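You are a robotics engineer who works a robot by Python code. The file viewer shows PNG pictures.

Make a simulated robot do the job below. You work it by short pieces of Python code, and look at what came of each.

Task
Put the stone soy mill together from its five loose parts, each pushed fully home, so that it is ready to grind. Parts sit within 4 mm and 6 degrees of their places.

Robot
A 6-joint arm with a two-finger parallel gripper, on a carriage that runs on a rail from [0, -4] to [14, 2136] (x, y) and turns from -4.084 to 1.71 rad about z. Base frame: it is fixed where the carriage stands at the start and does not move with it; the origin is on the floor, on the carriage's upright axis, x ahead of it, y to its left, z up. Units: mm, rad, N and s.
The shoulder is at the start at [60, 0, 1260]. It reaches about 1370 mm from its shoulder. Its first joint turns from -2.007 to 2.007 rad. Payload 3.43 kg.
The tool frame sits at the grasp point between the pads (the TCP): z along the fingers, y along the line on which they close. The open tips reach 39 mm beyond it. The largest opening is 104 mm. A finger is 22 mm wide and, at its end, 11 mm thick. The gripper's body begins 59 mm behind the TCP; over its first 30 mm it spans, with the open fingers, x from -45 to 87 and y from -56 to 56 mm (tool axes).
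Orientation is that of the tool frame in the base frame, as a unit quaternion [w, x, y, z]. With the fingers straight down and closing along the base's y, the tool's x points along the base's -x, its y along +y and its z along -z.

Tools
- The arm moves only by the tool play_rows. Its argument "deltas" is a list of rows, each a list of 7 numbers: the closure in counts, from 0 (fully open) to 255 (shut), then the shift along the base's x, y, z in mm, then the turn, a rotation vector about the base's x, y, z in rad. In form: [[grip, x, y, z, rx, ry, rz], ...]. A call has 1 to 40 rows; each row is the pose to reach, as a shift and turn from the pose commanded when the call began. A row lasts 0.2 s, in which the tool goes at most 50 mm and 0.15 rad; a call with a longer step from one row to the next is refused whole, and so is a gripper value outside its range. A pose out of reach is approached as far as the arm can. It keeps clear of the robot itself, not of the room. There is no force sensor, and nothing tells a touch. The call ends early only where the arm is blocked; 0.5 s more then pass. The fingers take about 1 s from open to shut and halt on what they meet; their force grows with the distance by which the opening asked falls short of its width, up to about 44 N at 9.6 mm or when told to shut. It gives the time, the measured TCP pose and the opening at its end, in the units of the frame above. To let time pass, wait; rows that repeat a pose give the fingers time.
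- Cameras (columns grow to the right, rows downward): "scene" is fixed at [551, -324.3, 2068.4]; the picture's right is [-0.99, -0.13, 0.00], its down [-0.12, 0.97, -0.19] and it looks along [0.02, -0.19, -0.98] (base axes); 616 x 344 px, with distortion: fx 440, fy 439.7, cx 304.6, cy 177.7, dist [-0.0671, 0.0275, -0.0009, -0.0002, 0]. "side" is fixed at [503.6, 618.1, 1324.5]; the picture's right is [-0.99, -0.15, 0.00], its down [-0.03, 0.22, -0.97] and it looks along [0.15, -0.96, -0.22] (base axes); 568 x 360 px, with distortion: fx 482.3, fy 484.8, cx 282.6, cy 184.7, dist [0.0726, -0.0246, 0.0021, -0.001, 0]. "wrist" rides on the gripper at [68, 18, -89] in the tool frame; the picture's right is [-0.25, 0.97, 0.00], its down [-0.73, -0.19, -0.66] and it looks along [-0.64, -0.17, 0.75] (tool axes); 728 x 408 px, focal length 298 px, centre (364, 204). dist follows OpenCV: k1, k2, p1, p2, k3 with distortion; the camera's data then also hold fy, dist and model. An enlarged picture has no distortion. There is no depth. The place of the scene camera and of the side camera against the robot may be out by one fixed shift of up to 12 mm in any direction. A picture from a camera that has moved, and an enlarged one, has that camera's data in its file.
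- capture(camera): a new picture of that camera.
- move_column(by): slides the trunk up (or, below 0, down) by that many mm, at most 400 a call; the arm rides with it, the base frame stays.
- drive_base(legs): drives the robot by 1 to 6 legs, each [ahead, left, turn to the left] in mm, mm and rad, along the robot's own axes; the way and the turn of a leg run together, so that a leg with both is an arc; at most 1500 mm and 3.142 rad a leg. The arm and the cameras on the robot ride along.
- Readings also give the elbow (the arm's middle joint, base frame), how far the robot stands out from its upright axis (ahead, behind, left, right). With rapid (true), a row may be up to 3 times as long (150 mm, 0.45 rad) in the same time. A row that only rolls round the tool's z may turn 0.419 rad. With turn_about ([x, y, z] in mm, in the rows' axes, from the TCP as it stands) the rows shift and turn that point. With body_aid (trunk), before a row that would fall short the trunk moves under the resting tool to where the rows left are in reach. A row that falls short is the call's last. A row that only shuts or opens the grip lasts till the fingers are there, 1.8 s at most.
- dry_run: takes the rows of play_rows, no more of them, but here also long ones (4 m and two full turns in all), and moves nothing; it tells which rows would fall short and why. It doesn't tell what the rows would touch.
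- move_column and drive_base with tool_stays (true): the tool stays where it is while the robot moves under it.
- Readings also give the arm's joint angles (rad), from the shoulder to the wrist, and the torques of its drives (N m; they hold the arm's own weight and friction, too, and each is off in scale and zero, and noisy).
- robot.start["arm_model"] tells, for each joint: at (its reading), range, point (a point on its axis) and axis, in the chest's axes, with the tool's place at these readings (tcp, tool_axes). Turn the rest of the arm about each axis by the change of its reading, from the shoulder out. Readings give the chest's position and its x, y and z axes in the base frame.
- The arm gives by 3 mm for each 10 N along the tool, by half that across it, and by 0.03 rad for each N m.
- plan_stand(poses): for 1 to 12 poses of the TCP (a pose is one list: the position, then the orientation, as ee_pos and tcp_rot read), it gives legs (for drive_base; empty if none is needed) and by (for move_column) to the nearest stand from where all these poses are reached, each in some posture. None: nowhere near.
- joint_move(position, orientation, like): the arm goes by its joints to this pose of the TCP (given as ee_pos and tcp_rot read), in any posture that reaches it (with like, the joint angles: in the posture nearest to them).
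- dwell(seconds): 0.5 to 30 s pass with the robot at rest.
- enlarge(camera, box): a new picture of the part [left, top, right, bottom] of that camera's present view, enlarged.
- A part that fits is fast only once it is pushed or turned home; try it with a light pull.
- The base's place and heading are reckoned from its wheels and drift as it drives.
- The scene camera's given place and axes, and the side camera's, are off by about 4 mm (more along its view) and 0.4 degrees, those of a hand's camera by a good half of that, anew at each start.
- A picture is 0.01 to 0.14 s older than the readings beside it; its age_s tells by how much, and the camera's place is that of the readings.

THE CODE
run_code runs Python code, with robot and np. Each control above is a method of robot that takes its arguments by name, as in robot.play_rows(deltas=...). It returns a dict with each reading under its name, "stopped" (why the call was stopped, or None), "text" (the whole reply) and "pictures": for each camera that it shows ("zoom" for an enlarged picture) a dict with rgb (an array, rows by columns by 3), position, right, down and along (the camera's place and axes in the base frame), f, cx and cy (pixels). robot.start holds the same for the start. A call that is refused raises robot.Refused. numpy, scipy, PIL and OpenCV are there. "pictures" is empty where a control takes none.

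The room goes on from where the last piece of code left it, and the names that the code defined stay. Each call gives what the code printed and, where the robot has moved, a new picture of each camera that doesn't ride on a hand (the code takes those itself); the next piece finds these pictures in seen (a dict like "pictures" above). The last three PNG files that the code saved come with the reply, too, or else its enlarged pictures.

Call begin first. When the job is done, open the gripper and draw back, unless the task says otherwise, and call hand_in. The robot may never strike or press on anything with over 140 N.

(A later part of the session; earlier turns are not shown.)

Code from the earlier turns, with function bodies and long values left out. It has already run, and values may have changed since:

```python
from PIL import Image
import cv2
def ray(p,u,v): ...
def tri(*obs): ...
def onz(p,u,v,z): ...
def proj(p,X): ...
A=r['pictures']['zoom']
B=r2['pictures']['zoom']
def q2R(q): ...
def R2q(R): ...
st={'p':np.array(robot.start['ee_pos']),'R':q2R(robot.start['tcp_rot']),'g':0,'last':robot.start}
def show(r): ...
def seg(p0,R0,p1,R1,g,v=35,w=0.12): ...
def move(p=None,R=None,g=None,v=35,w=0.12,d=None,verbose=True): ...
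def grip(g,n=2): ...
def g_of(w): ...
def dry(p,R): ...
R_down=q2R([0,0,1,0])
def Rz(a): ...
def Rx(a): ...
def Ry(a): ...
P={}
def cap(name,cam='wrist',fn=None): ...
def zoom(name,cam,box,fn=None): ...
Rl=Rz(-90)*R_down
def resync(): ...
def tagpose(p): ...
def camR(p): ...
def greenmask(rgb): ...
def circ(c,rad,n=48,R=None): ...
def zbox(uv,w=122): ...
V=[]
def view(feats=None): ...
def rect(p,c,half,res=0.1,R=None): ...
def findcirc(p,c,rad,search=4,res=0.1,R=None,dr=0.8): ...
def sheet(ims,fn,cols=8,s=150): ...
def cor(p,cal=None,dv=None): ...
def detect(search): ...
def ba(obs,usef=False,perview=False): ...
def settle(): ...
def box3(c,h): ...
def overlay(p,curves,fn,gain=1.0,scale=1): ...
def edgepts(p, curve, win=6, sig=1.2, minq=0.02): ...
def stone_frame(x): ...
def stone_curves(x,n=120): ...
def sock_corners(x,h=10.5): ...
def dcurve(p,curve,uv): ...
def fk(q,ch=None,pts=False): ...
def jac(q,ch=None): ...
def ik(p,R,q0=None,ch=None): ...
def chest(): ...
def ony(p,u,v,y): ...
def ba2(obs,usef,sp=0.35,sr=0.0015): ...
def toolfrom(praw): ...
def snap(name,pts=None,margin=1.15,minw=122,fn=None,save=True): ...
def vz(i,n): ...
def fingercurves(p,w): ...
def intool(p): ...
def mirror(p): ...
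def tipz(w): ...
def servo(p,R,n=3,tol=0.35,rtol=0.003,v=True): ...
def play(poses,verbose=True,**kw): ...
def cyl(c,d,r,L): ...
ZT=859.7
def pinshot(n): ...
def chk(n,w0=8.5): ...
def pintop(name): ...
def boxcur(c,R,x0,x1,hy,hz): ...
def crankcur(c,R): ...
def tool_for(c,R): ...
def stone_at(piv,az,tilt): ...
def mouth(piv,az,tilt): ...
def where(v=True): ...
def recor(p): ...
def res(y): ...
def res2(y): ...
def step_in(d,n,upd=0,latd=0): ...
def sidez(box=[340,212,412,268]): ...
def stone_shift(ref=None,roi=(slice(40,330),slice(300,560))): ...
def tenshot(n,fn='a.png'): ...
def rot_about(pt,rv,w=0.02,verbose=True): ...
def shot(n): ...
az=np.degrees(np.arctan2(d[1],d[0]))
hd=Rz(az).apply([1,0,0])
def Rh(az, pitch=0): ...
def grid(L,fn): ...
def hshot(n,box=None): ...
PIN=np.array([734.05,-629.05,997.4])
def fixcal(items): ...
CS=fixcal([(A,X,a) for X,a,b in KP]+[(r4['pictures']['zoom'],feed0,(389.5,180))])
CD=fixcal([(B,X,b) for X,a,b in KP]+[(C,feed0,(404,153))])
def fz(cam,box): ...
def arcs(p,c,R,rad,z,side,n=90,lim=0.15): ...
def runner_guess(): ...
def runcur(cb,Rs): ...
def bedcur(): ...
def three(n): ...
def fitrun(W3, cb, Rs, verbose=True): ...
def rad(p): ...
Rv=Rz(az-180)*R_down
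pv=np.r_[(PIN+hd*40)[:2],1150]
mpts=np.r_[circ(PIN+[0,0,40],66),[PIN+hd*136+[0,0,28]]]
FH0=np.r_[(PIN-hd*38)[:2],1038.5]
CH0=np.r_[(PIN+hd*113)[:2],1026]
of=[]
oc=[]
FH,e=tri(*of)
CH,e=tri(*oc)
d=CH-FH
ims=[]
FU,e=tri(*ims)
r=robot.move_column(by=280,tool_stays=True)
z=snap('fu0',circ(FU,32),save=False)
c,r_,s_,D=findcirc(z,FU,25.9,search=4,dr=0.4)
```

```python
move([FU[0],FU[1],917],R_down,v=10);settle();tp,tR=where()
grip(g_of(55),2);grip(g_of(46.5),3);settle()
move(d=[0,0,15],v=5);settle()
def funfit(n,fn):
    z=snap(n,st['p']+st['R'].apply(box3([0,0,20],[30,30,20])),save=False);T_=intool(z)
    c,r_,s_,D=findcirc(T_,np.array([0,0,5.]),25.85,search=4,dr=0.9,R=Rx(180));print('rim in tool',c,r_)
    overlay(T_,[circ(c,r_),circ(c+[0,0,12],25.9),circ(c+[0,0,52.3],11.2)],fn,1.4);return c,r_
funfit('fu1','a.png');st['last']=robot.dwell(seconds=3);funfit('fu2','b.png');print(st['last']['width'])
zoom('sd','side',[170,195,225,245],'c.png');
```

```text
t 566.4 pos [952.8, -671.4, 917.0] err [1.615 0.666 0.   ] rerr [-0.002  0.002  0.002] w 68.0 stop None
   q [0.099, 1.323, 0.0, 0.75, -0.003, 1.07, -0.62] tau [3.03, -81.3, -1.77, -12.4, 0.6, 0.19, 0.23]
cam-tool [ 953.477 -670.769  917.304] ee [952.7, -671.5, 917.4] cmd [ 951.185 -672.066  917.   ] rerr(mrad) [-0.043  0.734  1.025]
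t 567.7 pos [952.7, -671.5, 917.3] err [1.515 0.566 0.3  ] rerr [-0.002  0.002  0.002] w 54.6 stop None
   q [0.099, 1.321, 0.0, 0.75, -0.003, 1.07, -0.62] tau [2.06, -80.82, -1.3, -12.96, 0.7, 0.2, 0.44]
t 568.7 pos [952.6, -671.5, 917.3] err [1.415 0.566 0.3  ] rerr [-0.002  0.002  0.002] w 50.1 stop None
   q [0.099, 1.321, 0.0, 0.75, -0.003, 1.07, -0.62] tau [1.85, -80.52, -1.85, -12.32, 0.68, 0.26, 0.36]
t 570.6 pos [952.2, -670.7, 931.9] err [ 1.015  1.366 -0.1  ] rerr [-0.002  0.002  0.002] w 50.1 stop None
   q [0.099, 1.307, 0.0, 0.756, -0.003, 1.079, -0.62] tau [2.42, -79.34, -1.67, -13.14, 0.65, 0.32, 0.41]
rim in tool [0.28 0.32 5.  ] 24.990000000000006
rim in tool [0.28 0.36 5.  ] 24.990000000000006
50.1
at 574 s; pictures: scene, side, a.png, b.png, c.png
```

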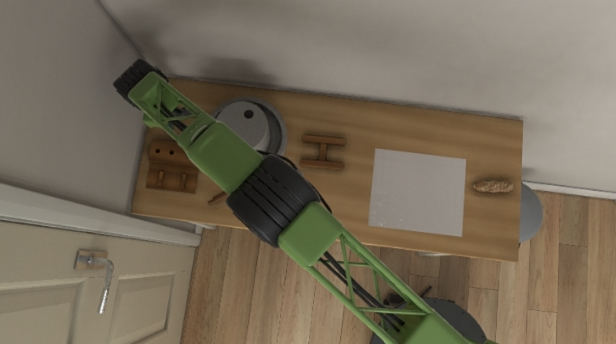

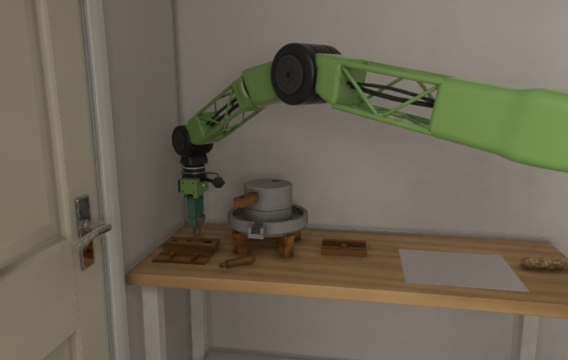

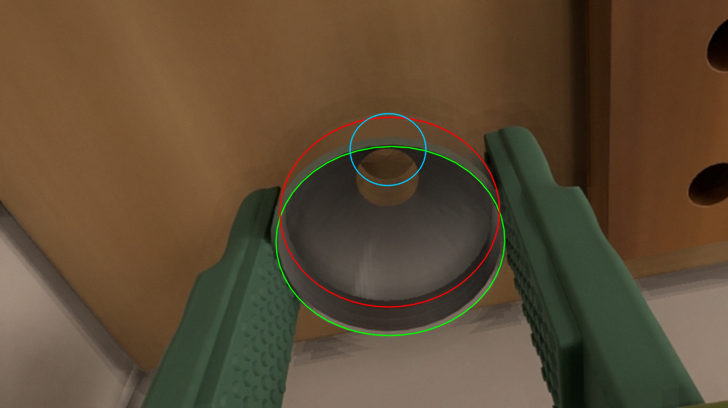

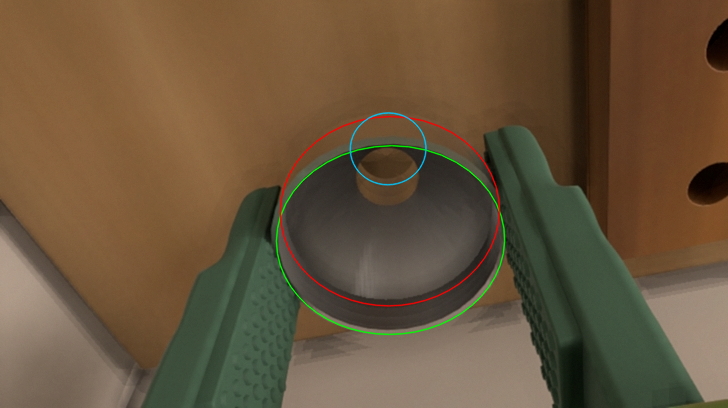

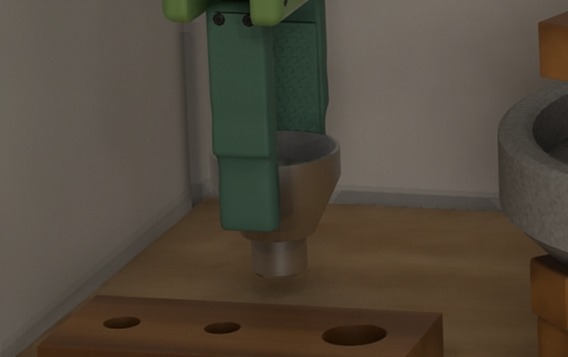

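```python
move([930,-672,1020],R_down,v=12,verbose=False);assert st['last']['width']>48
move([880,-670,1118],R_down,v=14,verbose=False)
FT=np.array([1.3,0.3,57.6]) # stem end in tool
tg=FH+[0,0,4]-R_down.apply(FT)
move(tg+[0,0,18],R_down,v=16,verbose=False);move(tg,R_down,v=5);settle();tp,tR=where()
def funlook():
    z=snap('fu3',st['p']+st['R'].apply(box3([8,0,40],[22,18,20])),save=False,minw=122)
    e=z['tp']+z['tR'].apply(FT);print('stem end - hole (cam)',e-FH,'(ee)',np.array(st['last']['ee_pos'])+z['tR'].apply(FT)-FH)
    overlay(z,[circ(FH,11.8),circ(e,11.2),circ(e+[0,0,52.3],25.9)],'a.png',1.4);Image.fromarray(np.clip(z['rgb']*1.5,0,255).astype(np.uint8)).save('c.png')
    zoom('sd','side',[258,160,298,190],'b.png')
funlook()
```

```text
t 583.2 pos [720.8, -665.1, 1100.3] err [1.505 0.247 0.07 ] rerr [-0.002  0.002  0.002] w 50.1 stop None
   q [0.241, 0.869, 0.0, 1.463, -0.003, 0.81, -0.757] tau [2.52, -66.16, -1.52, -10.78, 0.63, 0.24, 0.46]
cam-tool [ 721.681 -665.193 1100.356] ee [720.8, -665.1, 1100.4] cmd [ 719.295 -665.347 1100.23 ] rerr(mrad) [-1.203  1.745  0.731]
stem end - hole (cam) [2.286 0.083 4.128] (ee) [1.404 0.177 4.172]
at 584 s; pictures: scene, side, a.png, c.png, b.png
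```

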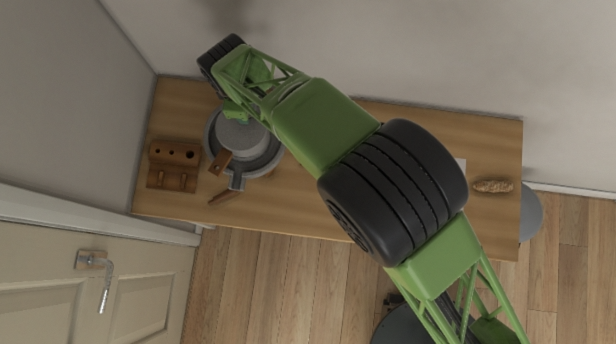

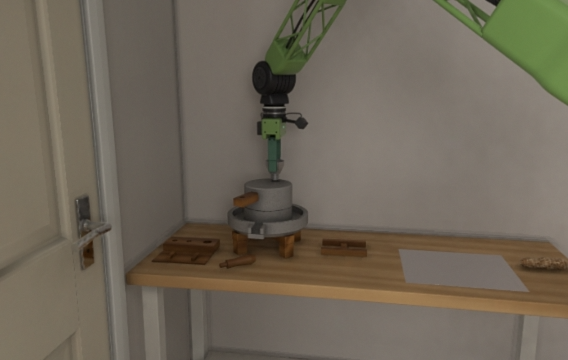

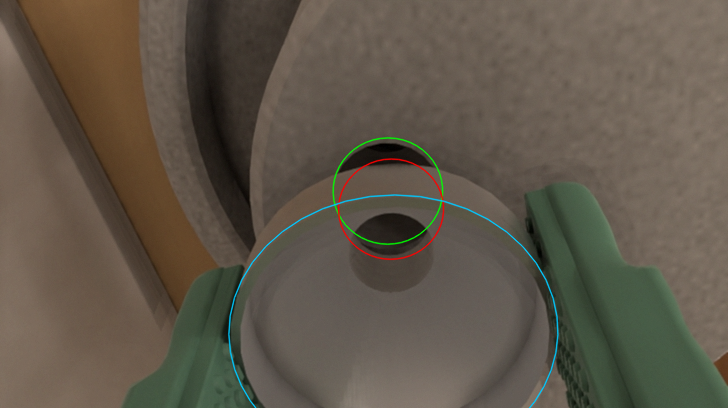

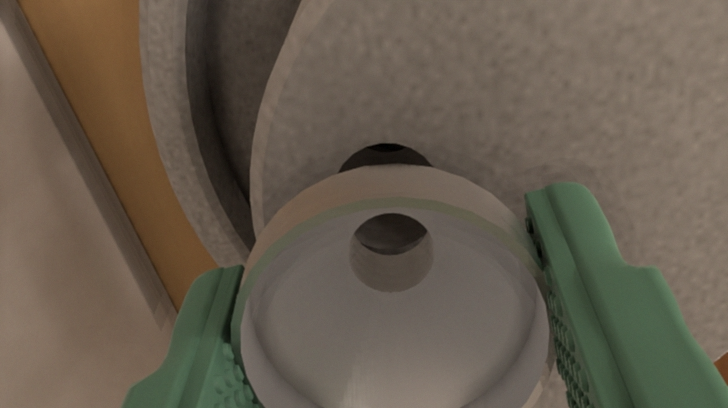

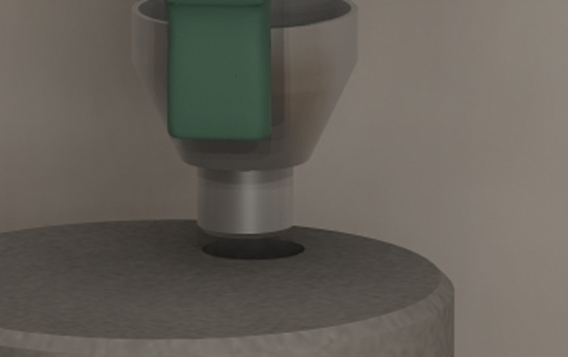

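```python
move(d=[-1.7,-0.4,-1],v=1.5);settle();zoom('sa','side',[258,160,298,190],'c.png')
for dz in (3,3,4,4,3,3,3):
    r=move(d=[0,0,-dz],v=1.5)
    if r['ee_pos'][2]-st['p'][2]>3: break
settle();where();zoom('sd','side',[258,160,298,190],'b.png');
```

```text
t 584.5 pos [718.6, -666.9, 1099.7] err [ 1.005 -1.153  0.47 ] rerr [-0.002  0.002  0.002] w 50.1 stop None
   q [0.243, 0.869, 0.0, 1.463, -0.003, 0.81, -0.761] tau [2.38, -66.56, -0.82, -10.92, 0.72, 0.29, 0.37]
t 585.8 pos [718.3, -665.0, 1096.9] err [0.705 0.747 0.67 ] rerr [-0.002  0.002  0.002] w 50.1 stop None
   q [0.243, 0.871, 0.0, 1.466, -0.003, 0.805, -0.759] tau [2.57, -67.13, -1.39, -10.17, 0.63, 0.1, 0.37]
t 586.6 pos [719.4, -665.2, 1093.2] err [ 1.805  0.547 -0.03 ] rerr [-0.002  0.002  0.002] w 50.1 stop None
   q [0.241, 0.874, 0.0, 1.466, -0.003, 0.801, -0.759] tau [2.13, -66.63, -1.23, -11.7, 0.63, 0.13, 0.28]
t 587.6 pos [719.1, -666.4, 1089.4] err [ 1.505 -0.653  0.17 ] rerr [-0.002  0.002  0.002] w 50.1 stop None
   q [0.241, 0.878, 0.0, 1.468, -0.003, 0.796, -0.759] tau [2.44, -66.61, -0.94, -10.51, 0.68, 0.23, 0.42]
t 588.8 pos [719.2, -665.5, 1085.7] err [1.605 0.247 0.47 ] rerr [-0.002  0.002  0.002] w 50.1 stop None
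   q [0.241, 0.881, 0.0, 1.47, -0.003, 0.791, -0.759] tau [2.79, -67.68, -1.02, -10.98, 0.43, 0.12, 0.43]
t 589.6 pos [718.7, -666.5, 1081.7] err [ 1.105 -0.753 -0.53 ] rerr [-0.002  0.002  0.002] w 50.1 stop None
   q [0.243, 0.885, 0.0, 1.473, -0.003, 0.785, -0.761] tau [1.94, -66.4, -1.12, -10.53, 0.73, 0.18, 0.25]
t 590.3 pos [718.4, -665.3, 1078.2] err [ 0.805  0.447 -1.03 ] rerr [-0.002  0.002  0.002] w 50.1 stop None
   q [0.241, 0.887, 0.0, 1.475, -0.003, 0.78, -0.759] tau [1.51, -67.57, -1.64, -10.2, 0.51, 0.13, 0.32]
t 590.8 pos [719.6, -665.3, 1078.3] err [2.005 0.447 2.07 ] rerr [-0.002  0.002  0.002] w 50.1 stop None
   q [0.243, 0.888, 0.0, 1.475, -0.003, 0.78, -0.761] tau [3.97, -63.27, -1.91, -9.34, 0.33, 0.08, 0.27]
cam-tool [ 718.719 -665.534 1077.816] ee [719.7, -665.5, 1078.2] cmd [ 717.595 -665.747 1076.23 ] rerr(mrad) [-1.291  2.342  0.247]
at 591 s; pictures: scene, side, c.png, b.png
```

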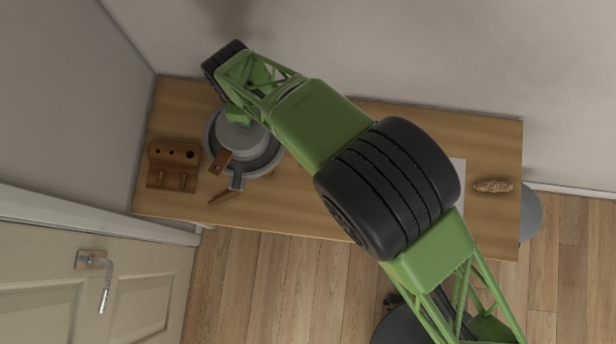

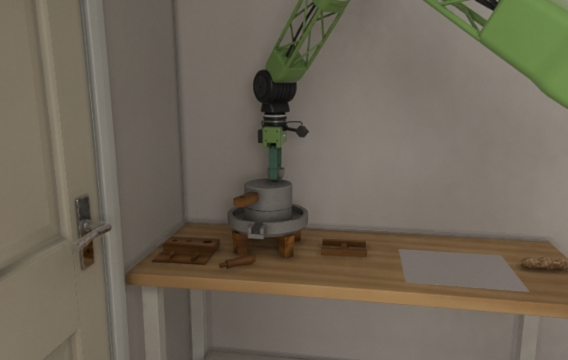

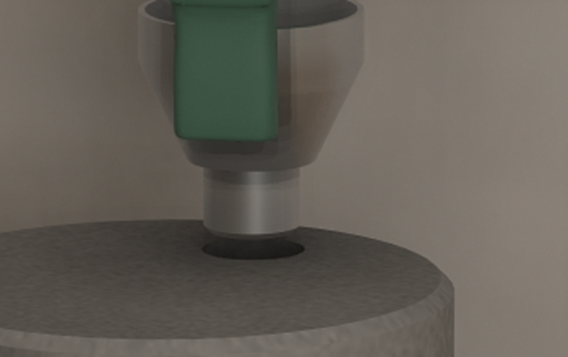

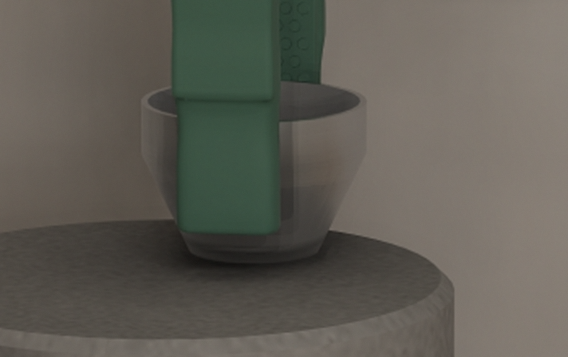

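```python
move(d=[0,0,-3],v=1.5);move(d=[0.6,0,4.5],v=1.5,verbose=False)
grip(g_of(64),3);move(d=[0,0,70],v=12,verbose=False);grip(0,2)
zoom('sd','side',[240,155,305,205],'c.png')
move([800,-470,1150],R_down,verbose=False)
hpts=box3([785,-465,872],[48,32,14])
move([800,-420,1080],Rl,verbose=False);settle();snap('h4',hpts,fn='a.png')
move([850,-440,1080],Rz(-150)*R_down,verbose=False);settle();snap('h5',hpts,fn='b.png');
```

```text
t 592.0 pos [719.9, -665.5, 1077.9] err [2.305 0.247 4.67 ] rerr [-0.002  0.002  0.002] w 50.1 stop None
   q [0.241, 0.888, 0.0, 1.473, -0.003, 0.778, -0.759] tau [1.76, -58.22, -1.71, -7.73, 0.51, 0.14, 0.46]
t 594.3 pos [719.7, -665.6, 1077.9] err [1.505 0.147 0.17 ] rerr [-0.002  0.002  0.002] w 63.5 stop None
   q [0.243, 0.888, 0.0, 1.475, -0.003, 0.78, -0.759] tau [2.63, -66.68, -1.61, -10.8, 0.53, 0.3, 0.35]
t 597.2 pos [719.0, -665.1, 1147.7] err [ 0.805  0.647 -0.03 ] rerr [-0.002  0.002  0.002] w 103.6 stop None
   q [0.243, 0.824, 0.0, 1.443, -0.003, 0.873, -0.761] tau [2.85, -64.51, -1.45, -11.5, 0.57, 0.38, 0.26]
at 606 s; pictures: scene, side, c.png, a.png, b.png
```

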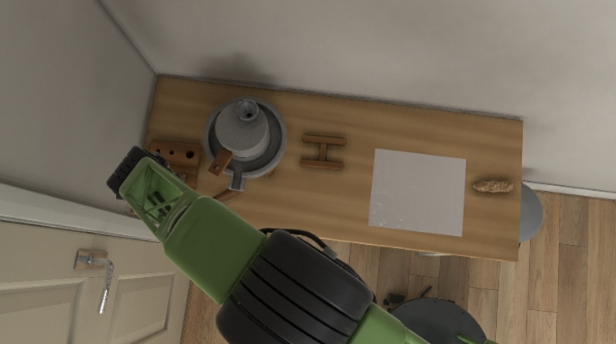

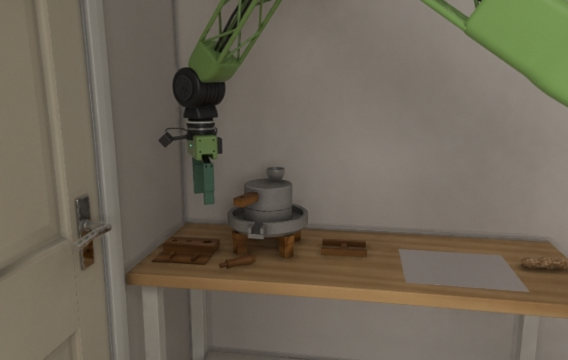

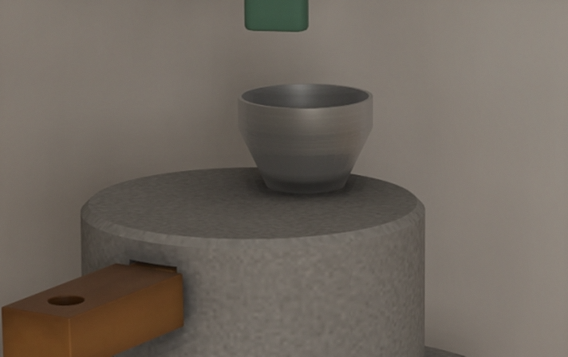

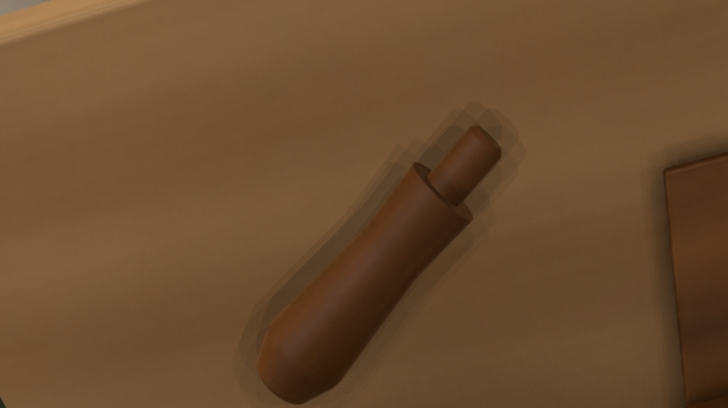

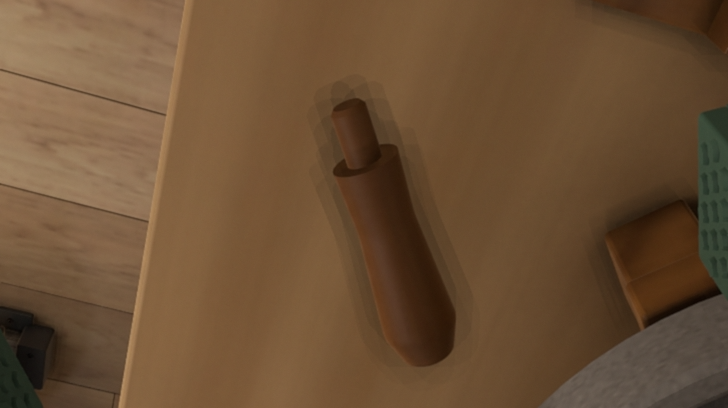

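```python
h3,h4,h5=P['h3z'],P['h4z'],P['h5z']
a1,e=tri((h4,414,163),(h5,333,173),(h3,439,124));print(a1,e)
a2,e=tri((h4,472,220),(h5,399,148),(h3,493,178));print(a2,e)
sh_=(a1+a2)/2;print('shoulder',sh_,np.linalg.norm(a1-a2))
te,e=tri((h4,485,141),(h5,348,106),(h3,508,101));print('tenon end',te,e)
bu,e=tri((h4,302,360),(h5,419,323),(h3,336,308));print('bulb',bu,e)
hu=(te-bu);print(hu/np.linalg.norm(hu),np.degrees(np.arctan2(hu[1],hu[0])),np.linalg.norm(te-sh_),np.linalg.norm(bu-sh_))
# profile from the earlier side zoom of the standing handle
PROF=[(18,4.7),(16.5,5.9),(0.01,5.9),(0,11),(-20,10.2),(-60,12.9),(-66,12.5),(-76,7.5)]
def hprof(sh,u,p):
    v=np.cross(u,p['position']-sh);v/=np.linalg.norm(v)
    return np.array([sh+u*s+v*r for s,r in PROF]+[sh+u*s-v*r for s,r in PROF[::-1]])
HS=np.r_[sh_[:2],ZT+11];HU=Rz(np.degrees(np.arctan2(hu[1],hu[0])))*Ry(1.75);hu=HU.apply([1,0,0])
overlay(h4,[hprof(HS,hu,h4)],'a.png',1.4);overlay(h5,[hprof(HS,hu,h5)],'b.png',1.4)
s_=fz('scene',[165,130,285,215]);Image.fromarray(s_['rgb']).save('c.png')
print('spout corners',onz(h3,326,371,950),onz(h3,192,397,950),tri((cor(A,CS),341,248),(cor(B,CD),339,150)),tri((cor(A,CS),378,254),(cor(B,CD),388,153)))
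```

```text
[ 798.967 -453.653  872.546] [0.35, 0.8, 0.65]
[ 811.065 -472.435  871.148] [0.62, 0.11, 0.52]
shoulder [ 805.016 -463.044  871.847] 22.385085267662202
tenon end [ 818.777 -453.415  869.743] [0.72, 0.11, 0.66]
bulb [ 754.23  -498.804  873.695] [1.49, 0.64, 0.86]
[ 0.817  0.574 -0.05 ] 35.11430282028387 16.926596623193223 62.14077237210086
spout corners [ 762.749 -478.598  950.   ] [ 728.782 -476.974  950.   ] (array([ 756.898, -486.808,  957.713]), [0.26, 0.26]) (array([ 717.079, -484.892,  957.821]), [0.57, 0.57])
at 606 s; pictures: a.png, b.png, c.png
```

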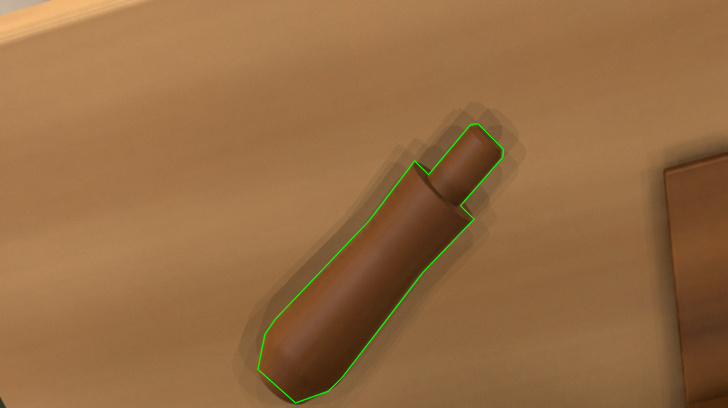

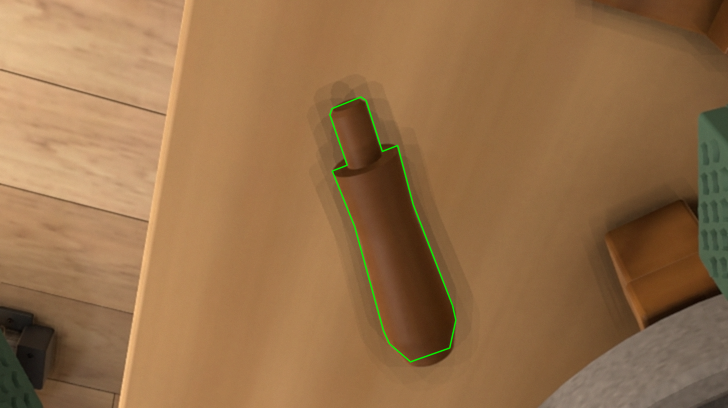

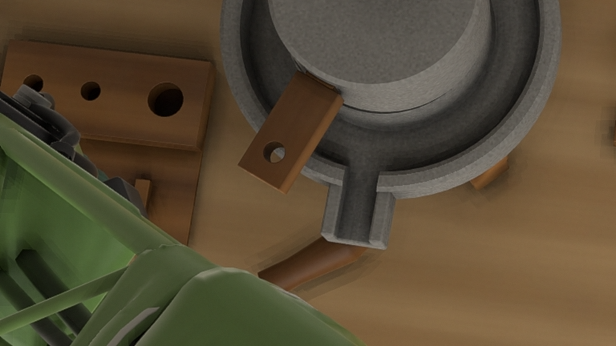

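```python
haz=35.1;hh=Rz(haz).apply([1,0,0])
R1=Rz(haz)*Ry(25)*Rz(-180)*R_down
tipc=HS+hh*(-15);tipc[2]=ZT+0.6+4.65
P1=tipc-R1.apply([0,0,tipz(21)]);z1=R1.apply([0,0,1])
HS2=np.array([600,-445,HS[2]]);R1b=Rz(25)*R1;P1b=HS2+Rz(25).apply(P1-HS)
R2=Rz(60)*Ry(-30)*R_down;h2_=Rz(60).apply([1,0,0]);tc2=HS2+h2_*(-22);tc2[2]=ZT+0.6+5.5;P2=tc2-R2.apply([0,0,tipz(21)])
print(ik(P1,R1),ik(P1b,R1b),ik(P2,R2,[0.3,0.8,0,2,0.8,0.6,-2]))
move(P1-z1*60+[0,0,110],R1,g=g_of(36),verbose=False);move(P1-z1*45,R1,v=20);settle();where()
z=snap('h6',np.r_[[HS+hh*20,HS-hh*70],st['p']+st['R'].apply(box3([0,0,25],[12,30,5]))],save=False);overlay(z,[hprof(HS,hu,z)],'a.png',1.4)
zoom('sd','side',[160,180,290,290],'b.png');
```

```text
(array([-0.083,  1.103,  0.   ,  1.514, -0.523,  0.824,  2.509]), np.True_) (array([ 0.004,  0.975,  0.   ,  2.086, -1.399,  0.444,  2.951]), np.True_) (array([ 0.327,  1.   ,  0.   ,  1.997,  1.034,  0.585, -2.891]), np.True_)
t 610.3 pos [816.0, -454.9, 927.9] err [-1.064 -0.324 -0.798] rerr [-0.005 -0.002  0.   ] w 35.3 stop None
   q [-0.101, 1.065, 0.0, 1.496, -0.494, 0.878, 2.491] tau [2.1, -70.24, -0.86, -8.24, 0.46, 0.74, 0.27]
cam-tool [ 815.823 -453.285  928.416] ee [816.3, -455.2, 928.2] cmd [ 817.064 -454.576  928.698] rerr(mrad) [-3.9   -1.1   -3.684]
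at 611 s; pictures: scene, side, a.png, b.png
```

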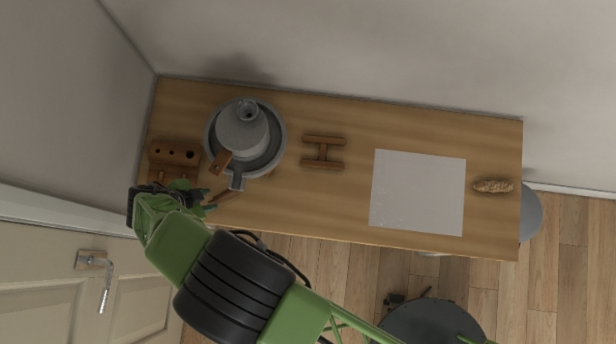

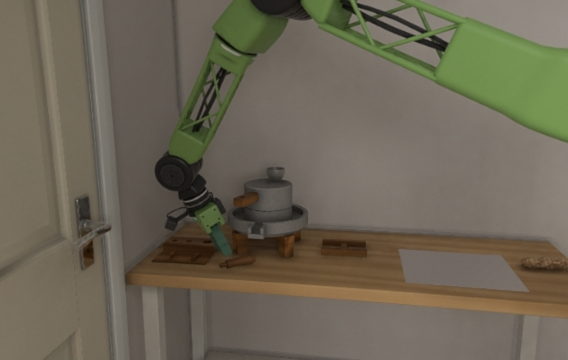

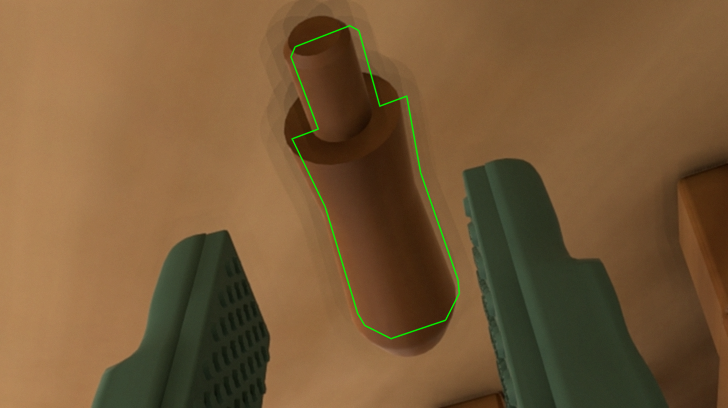

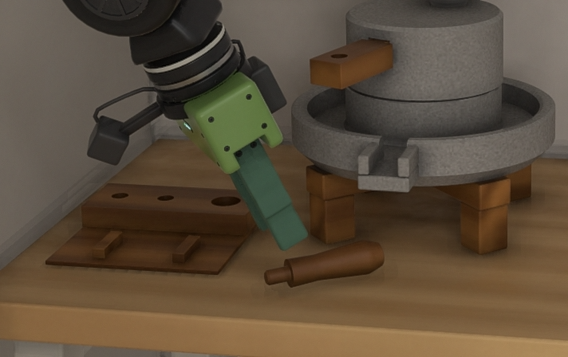

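```python
grip(g_of(31),2)
move(P1-z1*10,R1,v=10,verbose=False);move(P1-z1*1.0,R1,v=4);
grip(g_of(23),2);grip(g_of(15),3);settle();wH=st['last']['width']
ims=[]
def hsh(n):
    settle();z=snap(n,st['p']+st['R'].apply(box3([0,0,20],[35,20,15])),save=False);I=np.clip(z['rgb']*1.4,0,255).astype(np.uint8).copy();cv2.putText(I,f"{n} {st['last']['width']}",(5,25),0,0.8,(255,255,255),2);ims.append(I);assert st['last']['width']>18
hsh('j0');move(d=[0,0,8],v=3);hsh('j1');move(d=hh*42,v=8);hsh('j2')
grid(ims,'a.png');zoom('sd','side',[160,200,290,290],'b.png');
```

```text
t 611.3 pos [816.3, -455.2, 928.2] err [-0.764 -0.624 -0.498] rerr [-0.005 -0.002  0.   ] w 30.4 stop None
   q [-0.101, 1.065, 0.0, 1.494, -0.494, 0.88, 2.489] tau [2.31, -70.65, -0.85, -8.0, 0.36, 0.74, 0.36]
t 614.2 pos [802.3, -465.9, 889.8] err [ 0.45  -0.632  0.98 ] rerr [-0.005 -0.002  0.   ] w 30.4 stop None
   q [-0.084, 1.103, 0.0, 1.511, -0.525, 0.826, 2.515] tau [2.0, -71.49, -0.59, -6.77, 0.23, 0.67, 0.39]
t 615.0 pos [802.4, -466.0, 889.8] err [ 0.55  -0.732  0.98 ] rerr [-0.005 -0.003 -0.001] w 22.5 stop None
   q [-0.084, 1.103, 0.0, 1.511, -0.525, 0.826, 2.515] tau [1.62, -70.58, -1.11, -7.14, 0.28, 0.64, 0.32]
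t 616.2 pos [802.4, -466.0, 889.7] err [ 0.55  -0.732  0.88 ] rerr [-0.005 -0.002  0.   ] w 22.5 stop None
   q [-0.084, 1.103, 0.0, 1.511, -0.525, 0.826, 2.515] tau [2.64, -70.23, -2.66, -7.72, 0.31, 0.73, 0.45]
t 618.4 pos [802.7, -465.8, 897.7] err [ 0.85  -0.532  0.88 ] rerr [-0.004 -0.002 -0.002] w 22.5 stop None
   q [-0.084, 1.094, 0.0, 1.511, -0.52, 0.834, 2.508] tau [2.23, -70.78, -1.2, -7.97, 0.32, 0.8, 0.43]
t 620.8 pos [836.8, -441.5, 896.1] err [ 0.587 -0.382 -0.72 ] rerr [-0.004 -0.002 -0.002] w 22.5 stop None
   q [-0.124, 1.114, 0.0, 1.449, -0.485, 0.883, 2.505] tau [2.51, -72.18, -0.54, -8.16, 0.35, 0.66, 0.29]
at 621 s; pictures: scene, side, a.png, b.png
```

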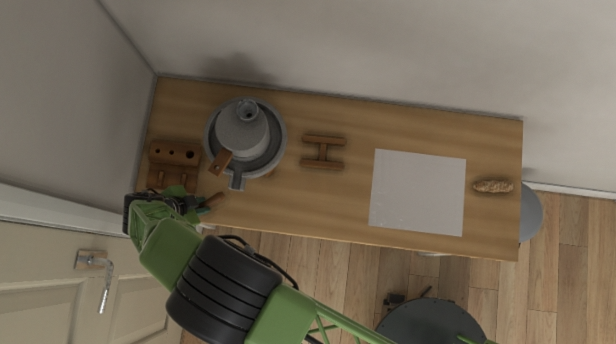

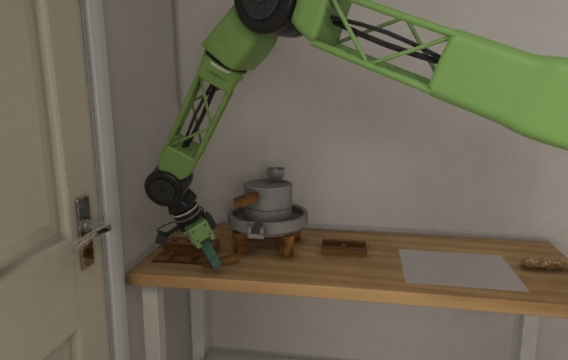

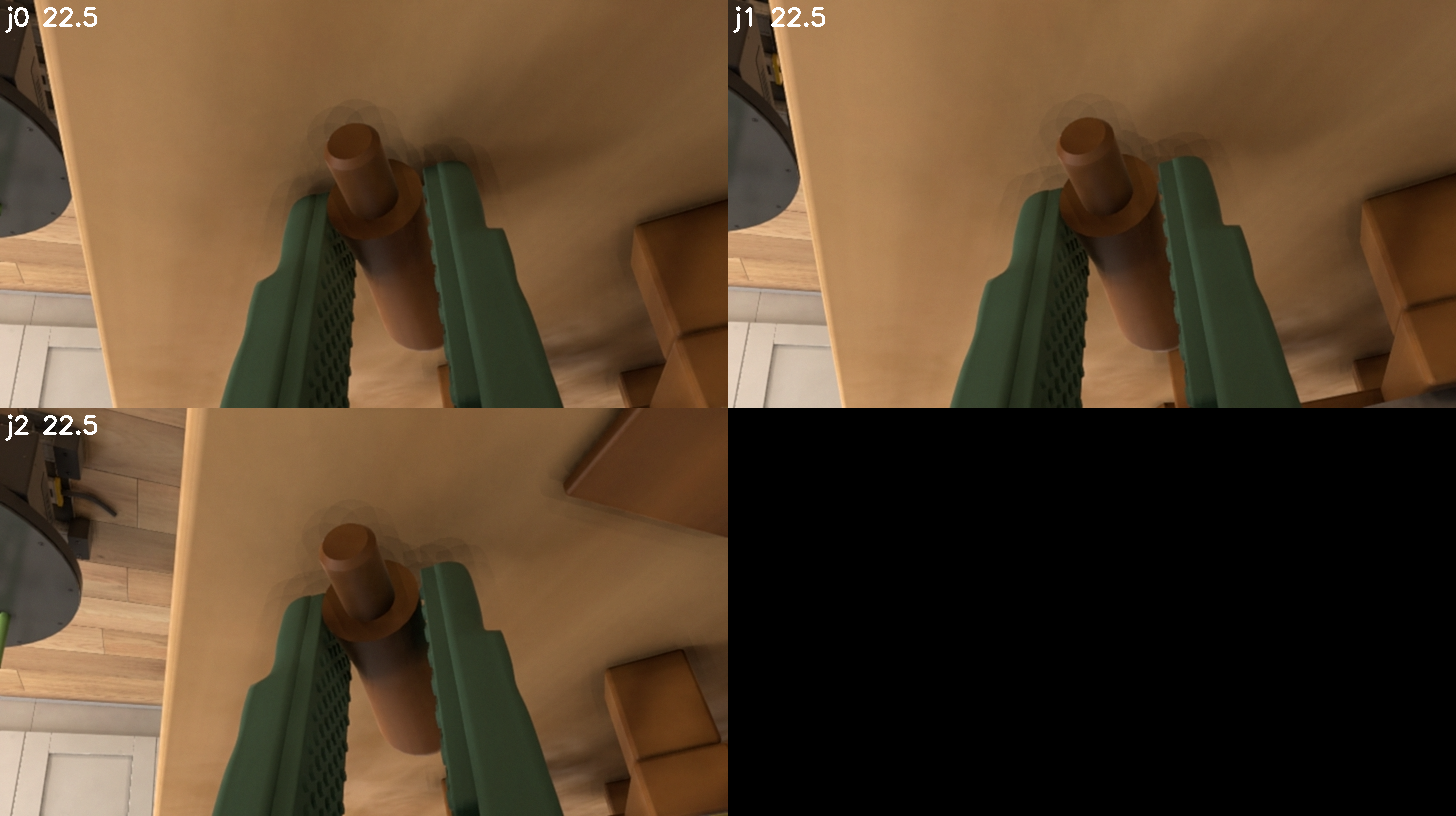

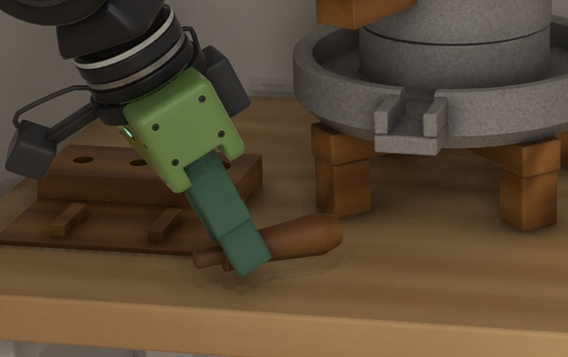

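```python
ims=[]
move(d=[0,0,112],v=10,verbose=False);hsh('j3')
move([P1b[0],st['p'][1],st['p'][2]],v=14,verbose=False);hsh('j4')
dry(P1b+[0,0,30],R1b)
move(P1b+[0,0,30],R1b,v=10,w=0.05);hsh('j5')
move(P1b+[0,0,1.2],R1b,v=4);hsh('j6')
grid(ims,'a.png');zoom('sd','side',[260,215,370,295],'b.png');
```

```text
every row is in reach
t 632.6 pos [599.2, -450.2, 917.8] err [ 1.339 -1.48  -0.114] rerr [ 0.001 -0.001 -0.002] w 22.5 stop None
   q [0.003, 0.93, 0.0, 2.089, -1.309, 0.452, 2.854] tau [1.92, -59.97, -2.42, -1.42, 0.72, 0.67, 0.38]
t 635.4 pos [599.0, -447.7, 890.1] err [1.139 1.02  0.986] rerr [ 0.001 -0.001 -0.002] w 22.5 stop None
   q [0.003, 0.974, 0.0, 2.08, -1.381, 0.445, 2.934] tau [2.87, -61.55, -1.75, -0.93, 0.54, 0.85, 0.46]
at 636 s; pictures: scene, side, a.png, b.png
```

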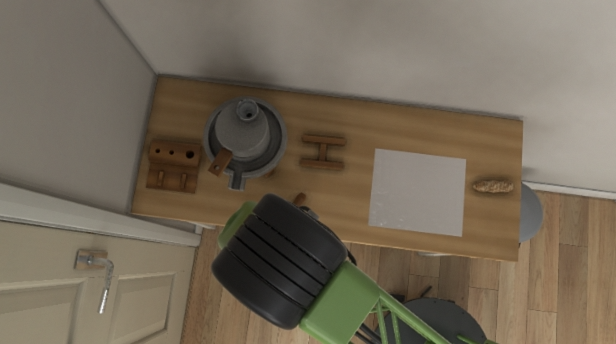

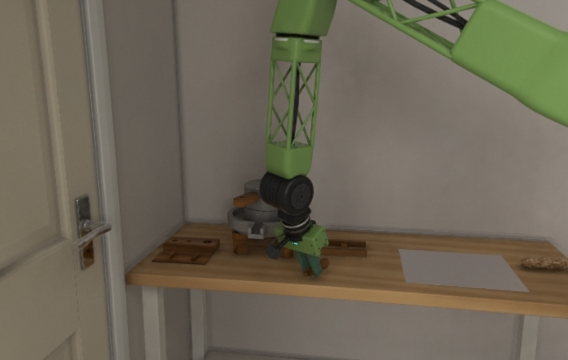

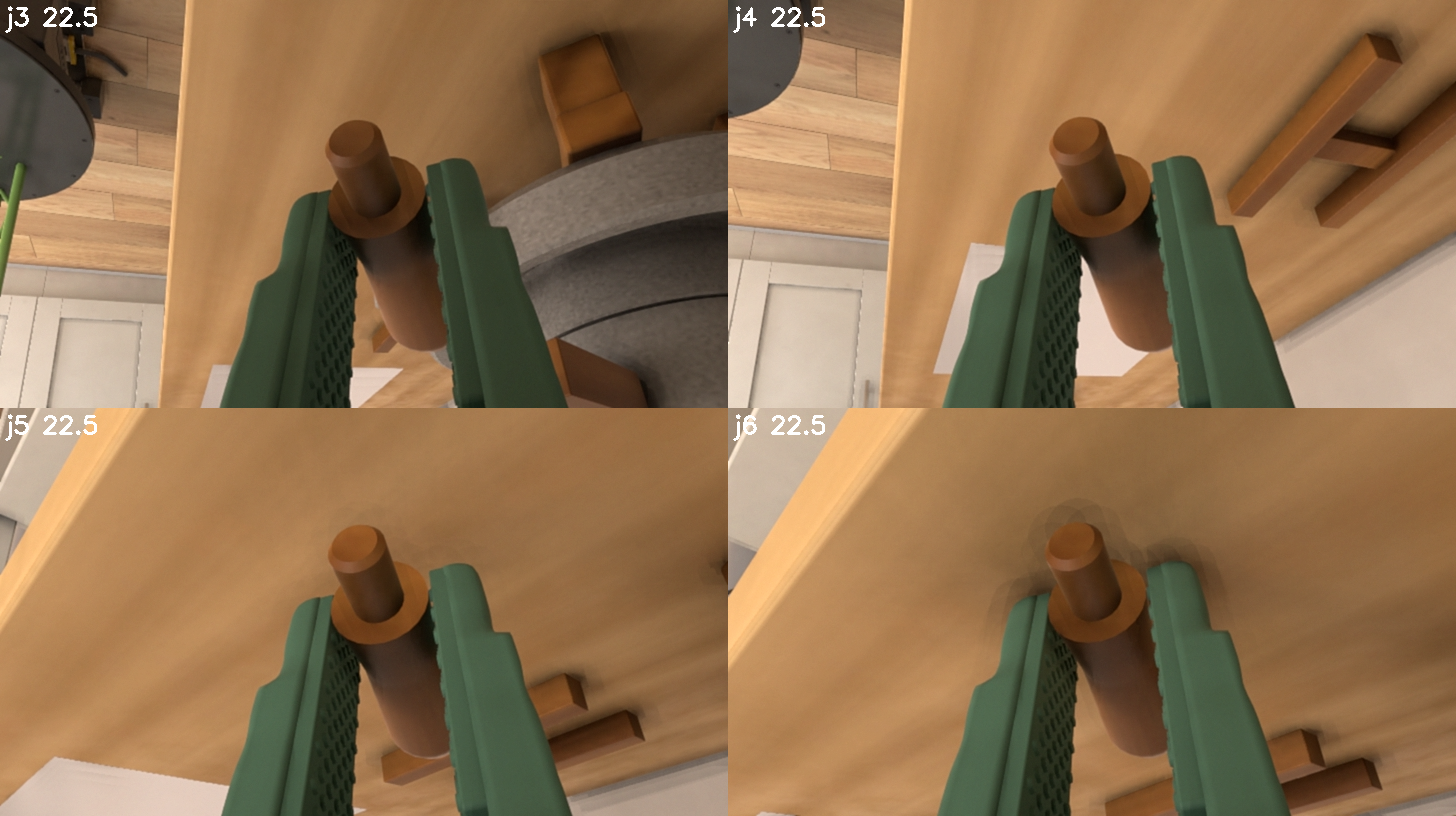

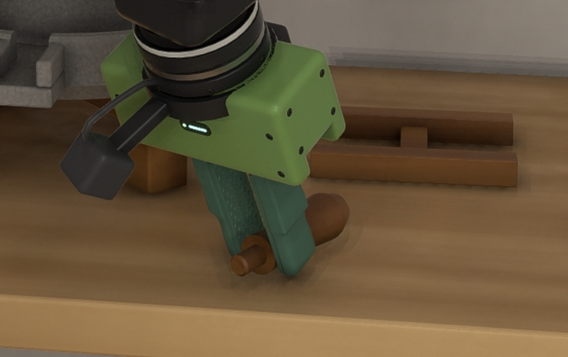

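```python
move(d=[0,0,-0.7],verbose=False);grip(g_of(28),3);st['last']=robot.dwell(seconds=1.5)
move(d=-R1b.apply([0,0,1])*40,v=6,verbose=False)
move([610,-450,1020],Rz(-120)*R_down,g=g_of(70),v=20,w=0.08,verbose=False);settle()
hp2=np.array([HS2+h2_*22,HS2-h2_*80,HS2+[20,0,0],HS2-h2_*70-[20,0,0]])
z=snap('h7',hp2,save=False);HU2=Rz(60.1)*Ry(1.75);overlay(z,[hprof(HS2,HU2.apply([1,0,0]),z)],'a.png',1.3)
move([590,-475,1020],Rz(-30)*R_down,verbose=False);settle()
z=snap('h8',hp2,save=False);overlay(z,[hprof(HS2,HU2.apply([1,0,0]),z)],'b.png',1.3)
move([585,-490,1020],Rz(60)*R_down);settle()
z=snap('h9',hp2,save=False);overlay(z,[hprof(HS2,HU2.apply([1,0,0]),z)],'c.png',1.3)
```

```text
t 637.4 pos [598.7, -448.7, 888.3] err [ 0.839  0.02  -0.114] rerr [ 0.001 -0.001 -0.002] w 28.1 stop None
   q [0.002, 0.974, 0.0, 2.079, -1.379, 0.445, 2.934] tau [2.78, -61.92, -1.77, -1.47, 0.66, 0.89, 0.36]
t 651.1 pos [586.3, -490.5, 1018.8] err [ 1.3 -0.5 -1.2] rerr [ 0.001 -0.002 -0.004] w 70.1 stop None
   q [0.194, 0.764, 0.0, 2.047, 0.005, 0.33, -1.759] tau [3.05, -56.93, -0.22, -5.43, 0.68, 0.32, 0.34]
at 652 s; pictures: scene, side, a.png, b.png, c.png
```

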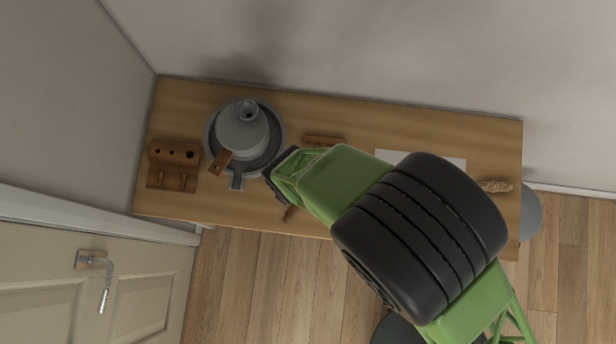

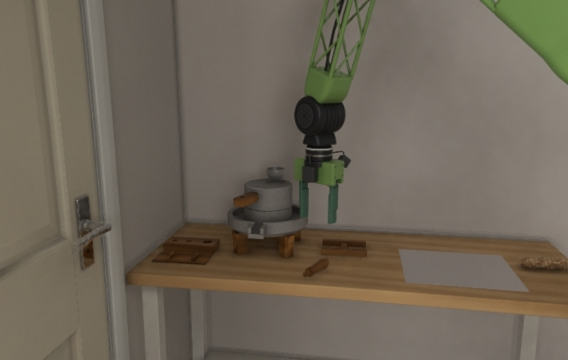

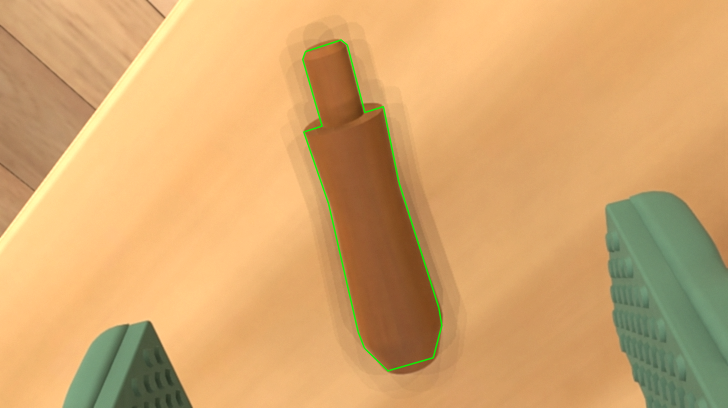

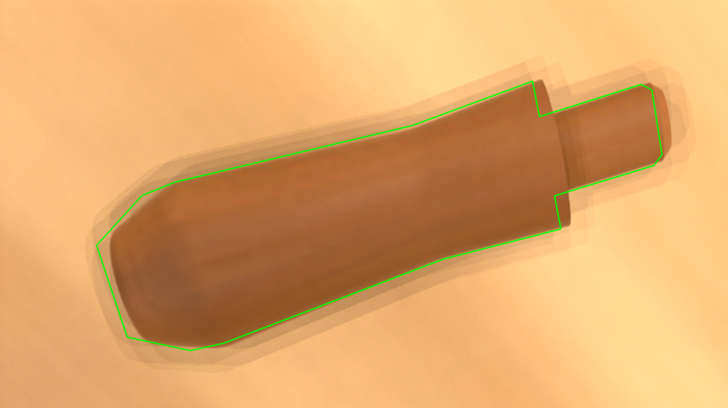

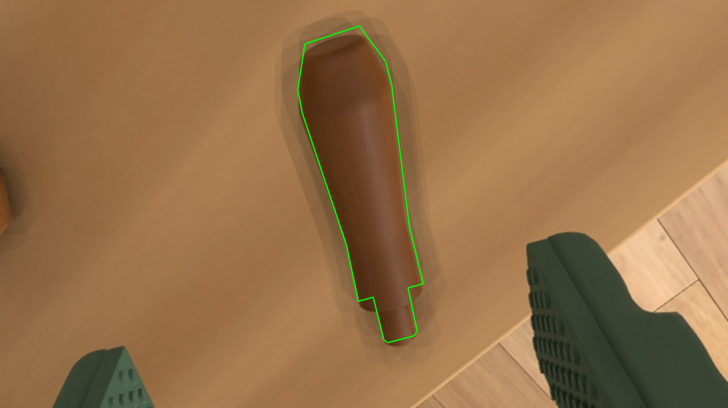

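```python
HS2=HS2+h2_*1.0
tc2=HS2+h2_*(-15);tc2[2]=ZT+0.6+5.5;P2=tc2-R2.apply([0,0,tipz(21)]);z2=R2.apply([0,0,1])
grip(g_of(31),2);dry(P2-z2*50,R2)
move(P2-z2*40+[0,0,40],R2,v=20,w=0.06);move(P2-z2*12,R2,v=10,verbose=False);move(P2-z2*1.0,R2,v=4)
grip(g_of(23),2);grip(g_of(14),3);settle();tp,tR=where()
tpm=(tp+np.array(st['last']['ee_pos']))/2
HS_t=tR.inv().apply(HS2-tpm);HU_t=tR.inv().apply(HU2.apply([1,0,0]));HS_t[1]=0.3;HU_t[1]=0;HU_t/=np.linalg.norm(HU_t);print(HS_t,HU_t)
ims=[];move(d=[0,0,12],v=4);hsh('j7')
z=P['j7z'];overlay(intool(z),[hprof(HS_t,HU_t,intool(z))],'a.png',1.4);zoom('sd','side',[260,215,370,295],'b.png');
```

```text
t 652.6 pos [586.2, -490.5, 1018.9] err [ 1.2 -0.5 -1.1] rerr [ 0.001 -0.002 -0.007] w 30.9 stop None
   q [0.194, 0.764, 0.0, 2.047, 0.005, 0.33, -1.759] tau [2.75, -55.74, -0.92, -5.18, 0.64, 0.31, 0.37]
every row is in reach
t 655.2 pos [576.9, -484.6, 961.4] err [ 0.235  0.817 -0.984] rerr [-0.001  0.001 -0.003] w 30.9 stop None
   q [0.34, 0.894, 0.0, 2.004, 0.908, 0.641, -2.749] tau [3.14, -59.58, -1.64, -3.68, 0.76, 0.76, 0.35]
t 658.9 pos [587.7, -467.8, 889.3] err [1.285 0.729 0.691] rerr [-0.001  0.002 -0.002] w 30.9 stop None
   q [0.316, 0.997, 0.0, 2.002, 1.047, 0.579, -2.889] tau [2.65, -62.02, -1.36, -1.32, 0.71, 0.94, 0.29]
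t 659.6 pos [587.7, -467.9, 889.3] err [1.285 0.629 0.691] rerr [-0.001  0.002 -0.002] w 23.2 stop None
   q [0.316, 0.997, 0.0, 2.002, 1.047, 0.579, -2.889] tau [1.34, -61.89, -1.63, -1.64, 0.68, 0.83, 0.35]
t 660.8 pos [587.7, -467.9, 889.2] err [1.285 0.629 0.591] rerr [-0.001  0.002 -0.002] w 22.8 stop None
   q [0.316, 0.997, 0.0, 2.002, 1.047, 0.579, -2.889] tau [2.22, -62.95, -1.49, -2.83, 0.75, 0.99, 0.32]
cam-tool [ 586.253 -466.397  890.017] ee [587.7, -467.9, 889.2] cmd [ 586.415 -468.529  888.609] rerr(mrad) [-0.015  1.936 -2.636]
[-13.692   0.3    29.708] [-0.851  0.     0.525]
t 662.7 pos [587.1, -467.6, 901.1] err [0.685 0.929 0.491] rerr [-0.001  0.002 -0.002] w 22.8 stop None
   q [0.316, 0.979, 0.0, 2.005, 1.03, 0.586, -2.868] tau [2.01, -61.81, -1.42, -1.5, 0.63, 0.94, 0.45]
at 663 s; pictures: scene, side, a.png, b.png
```

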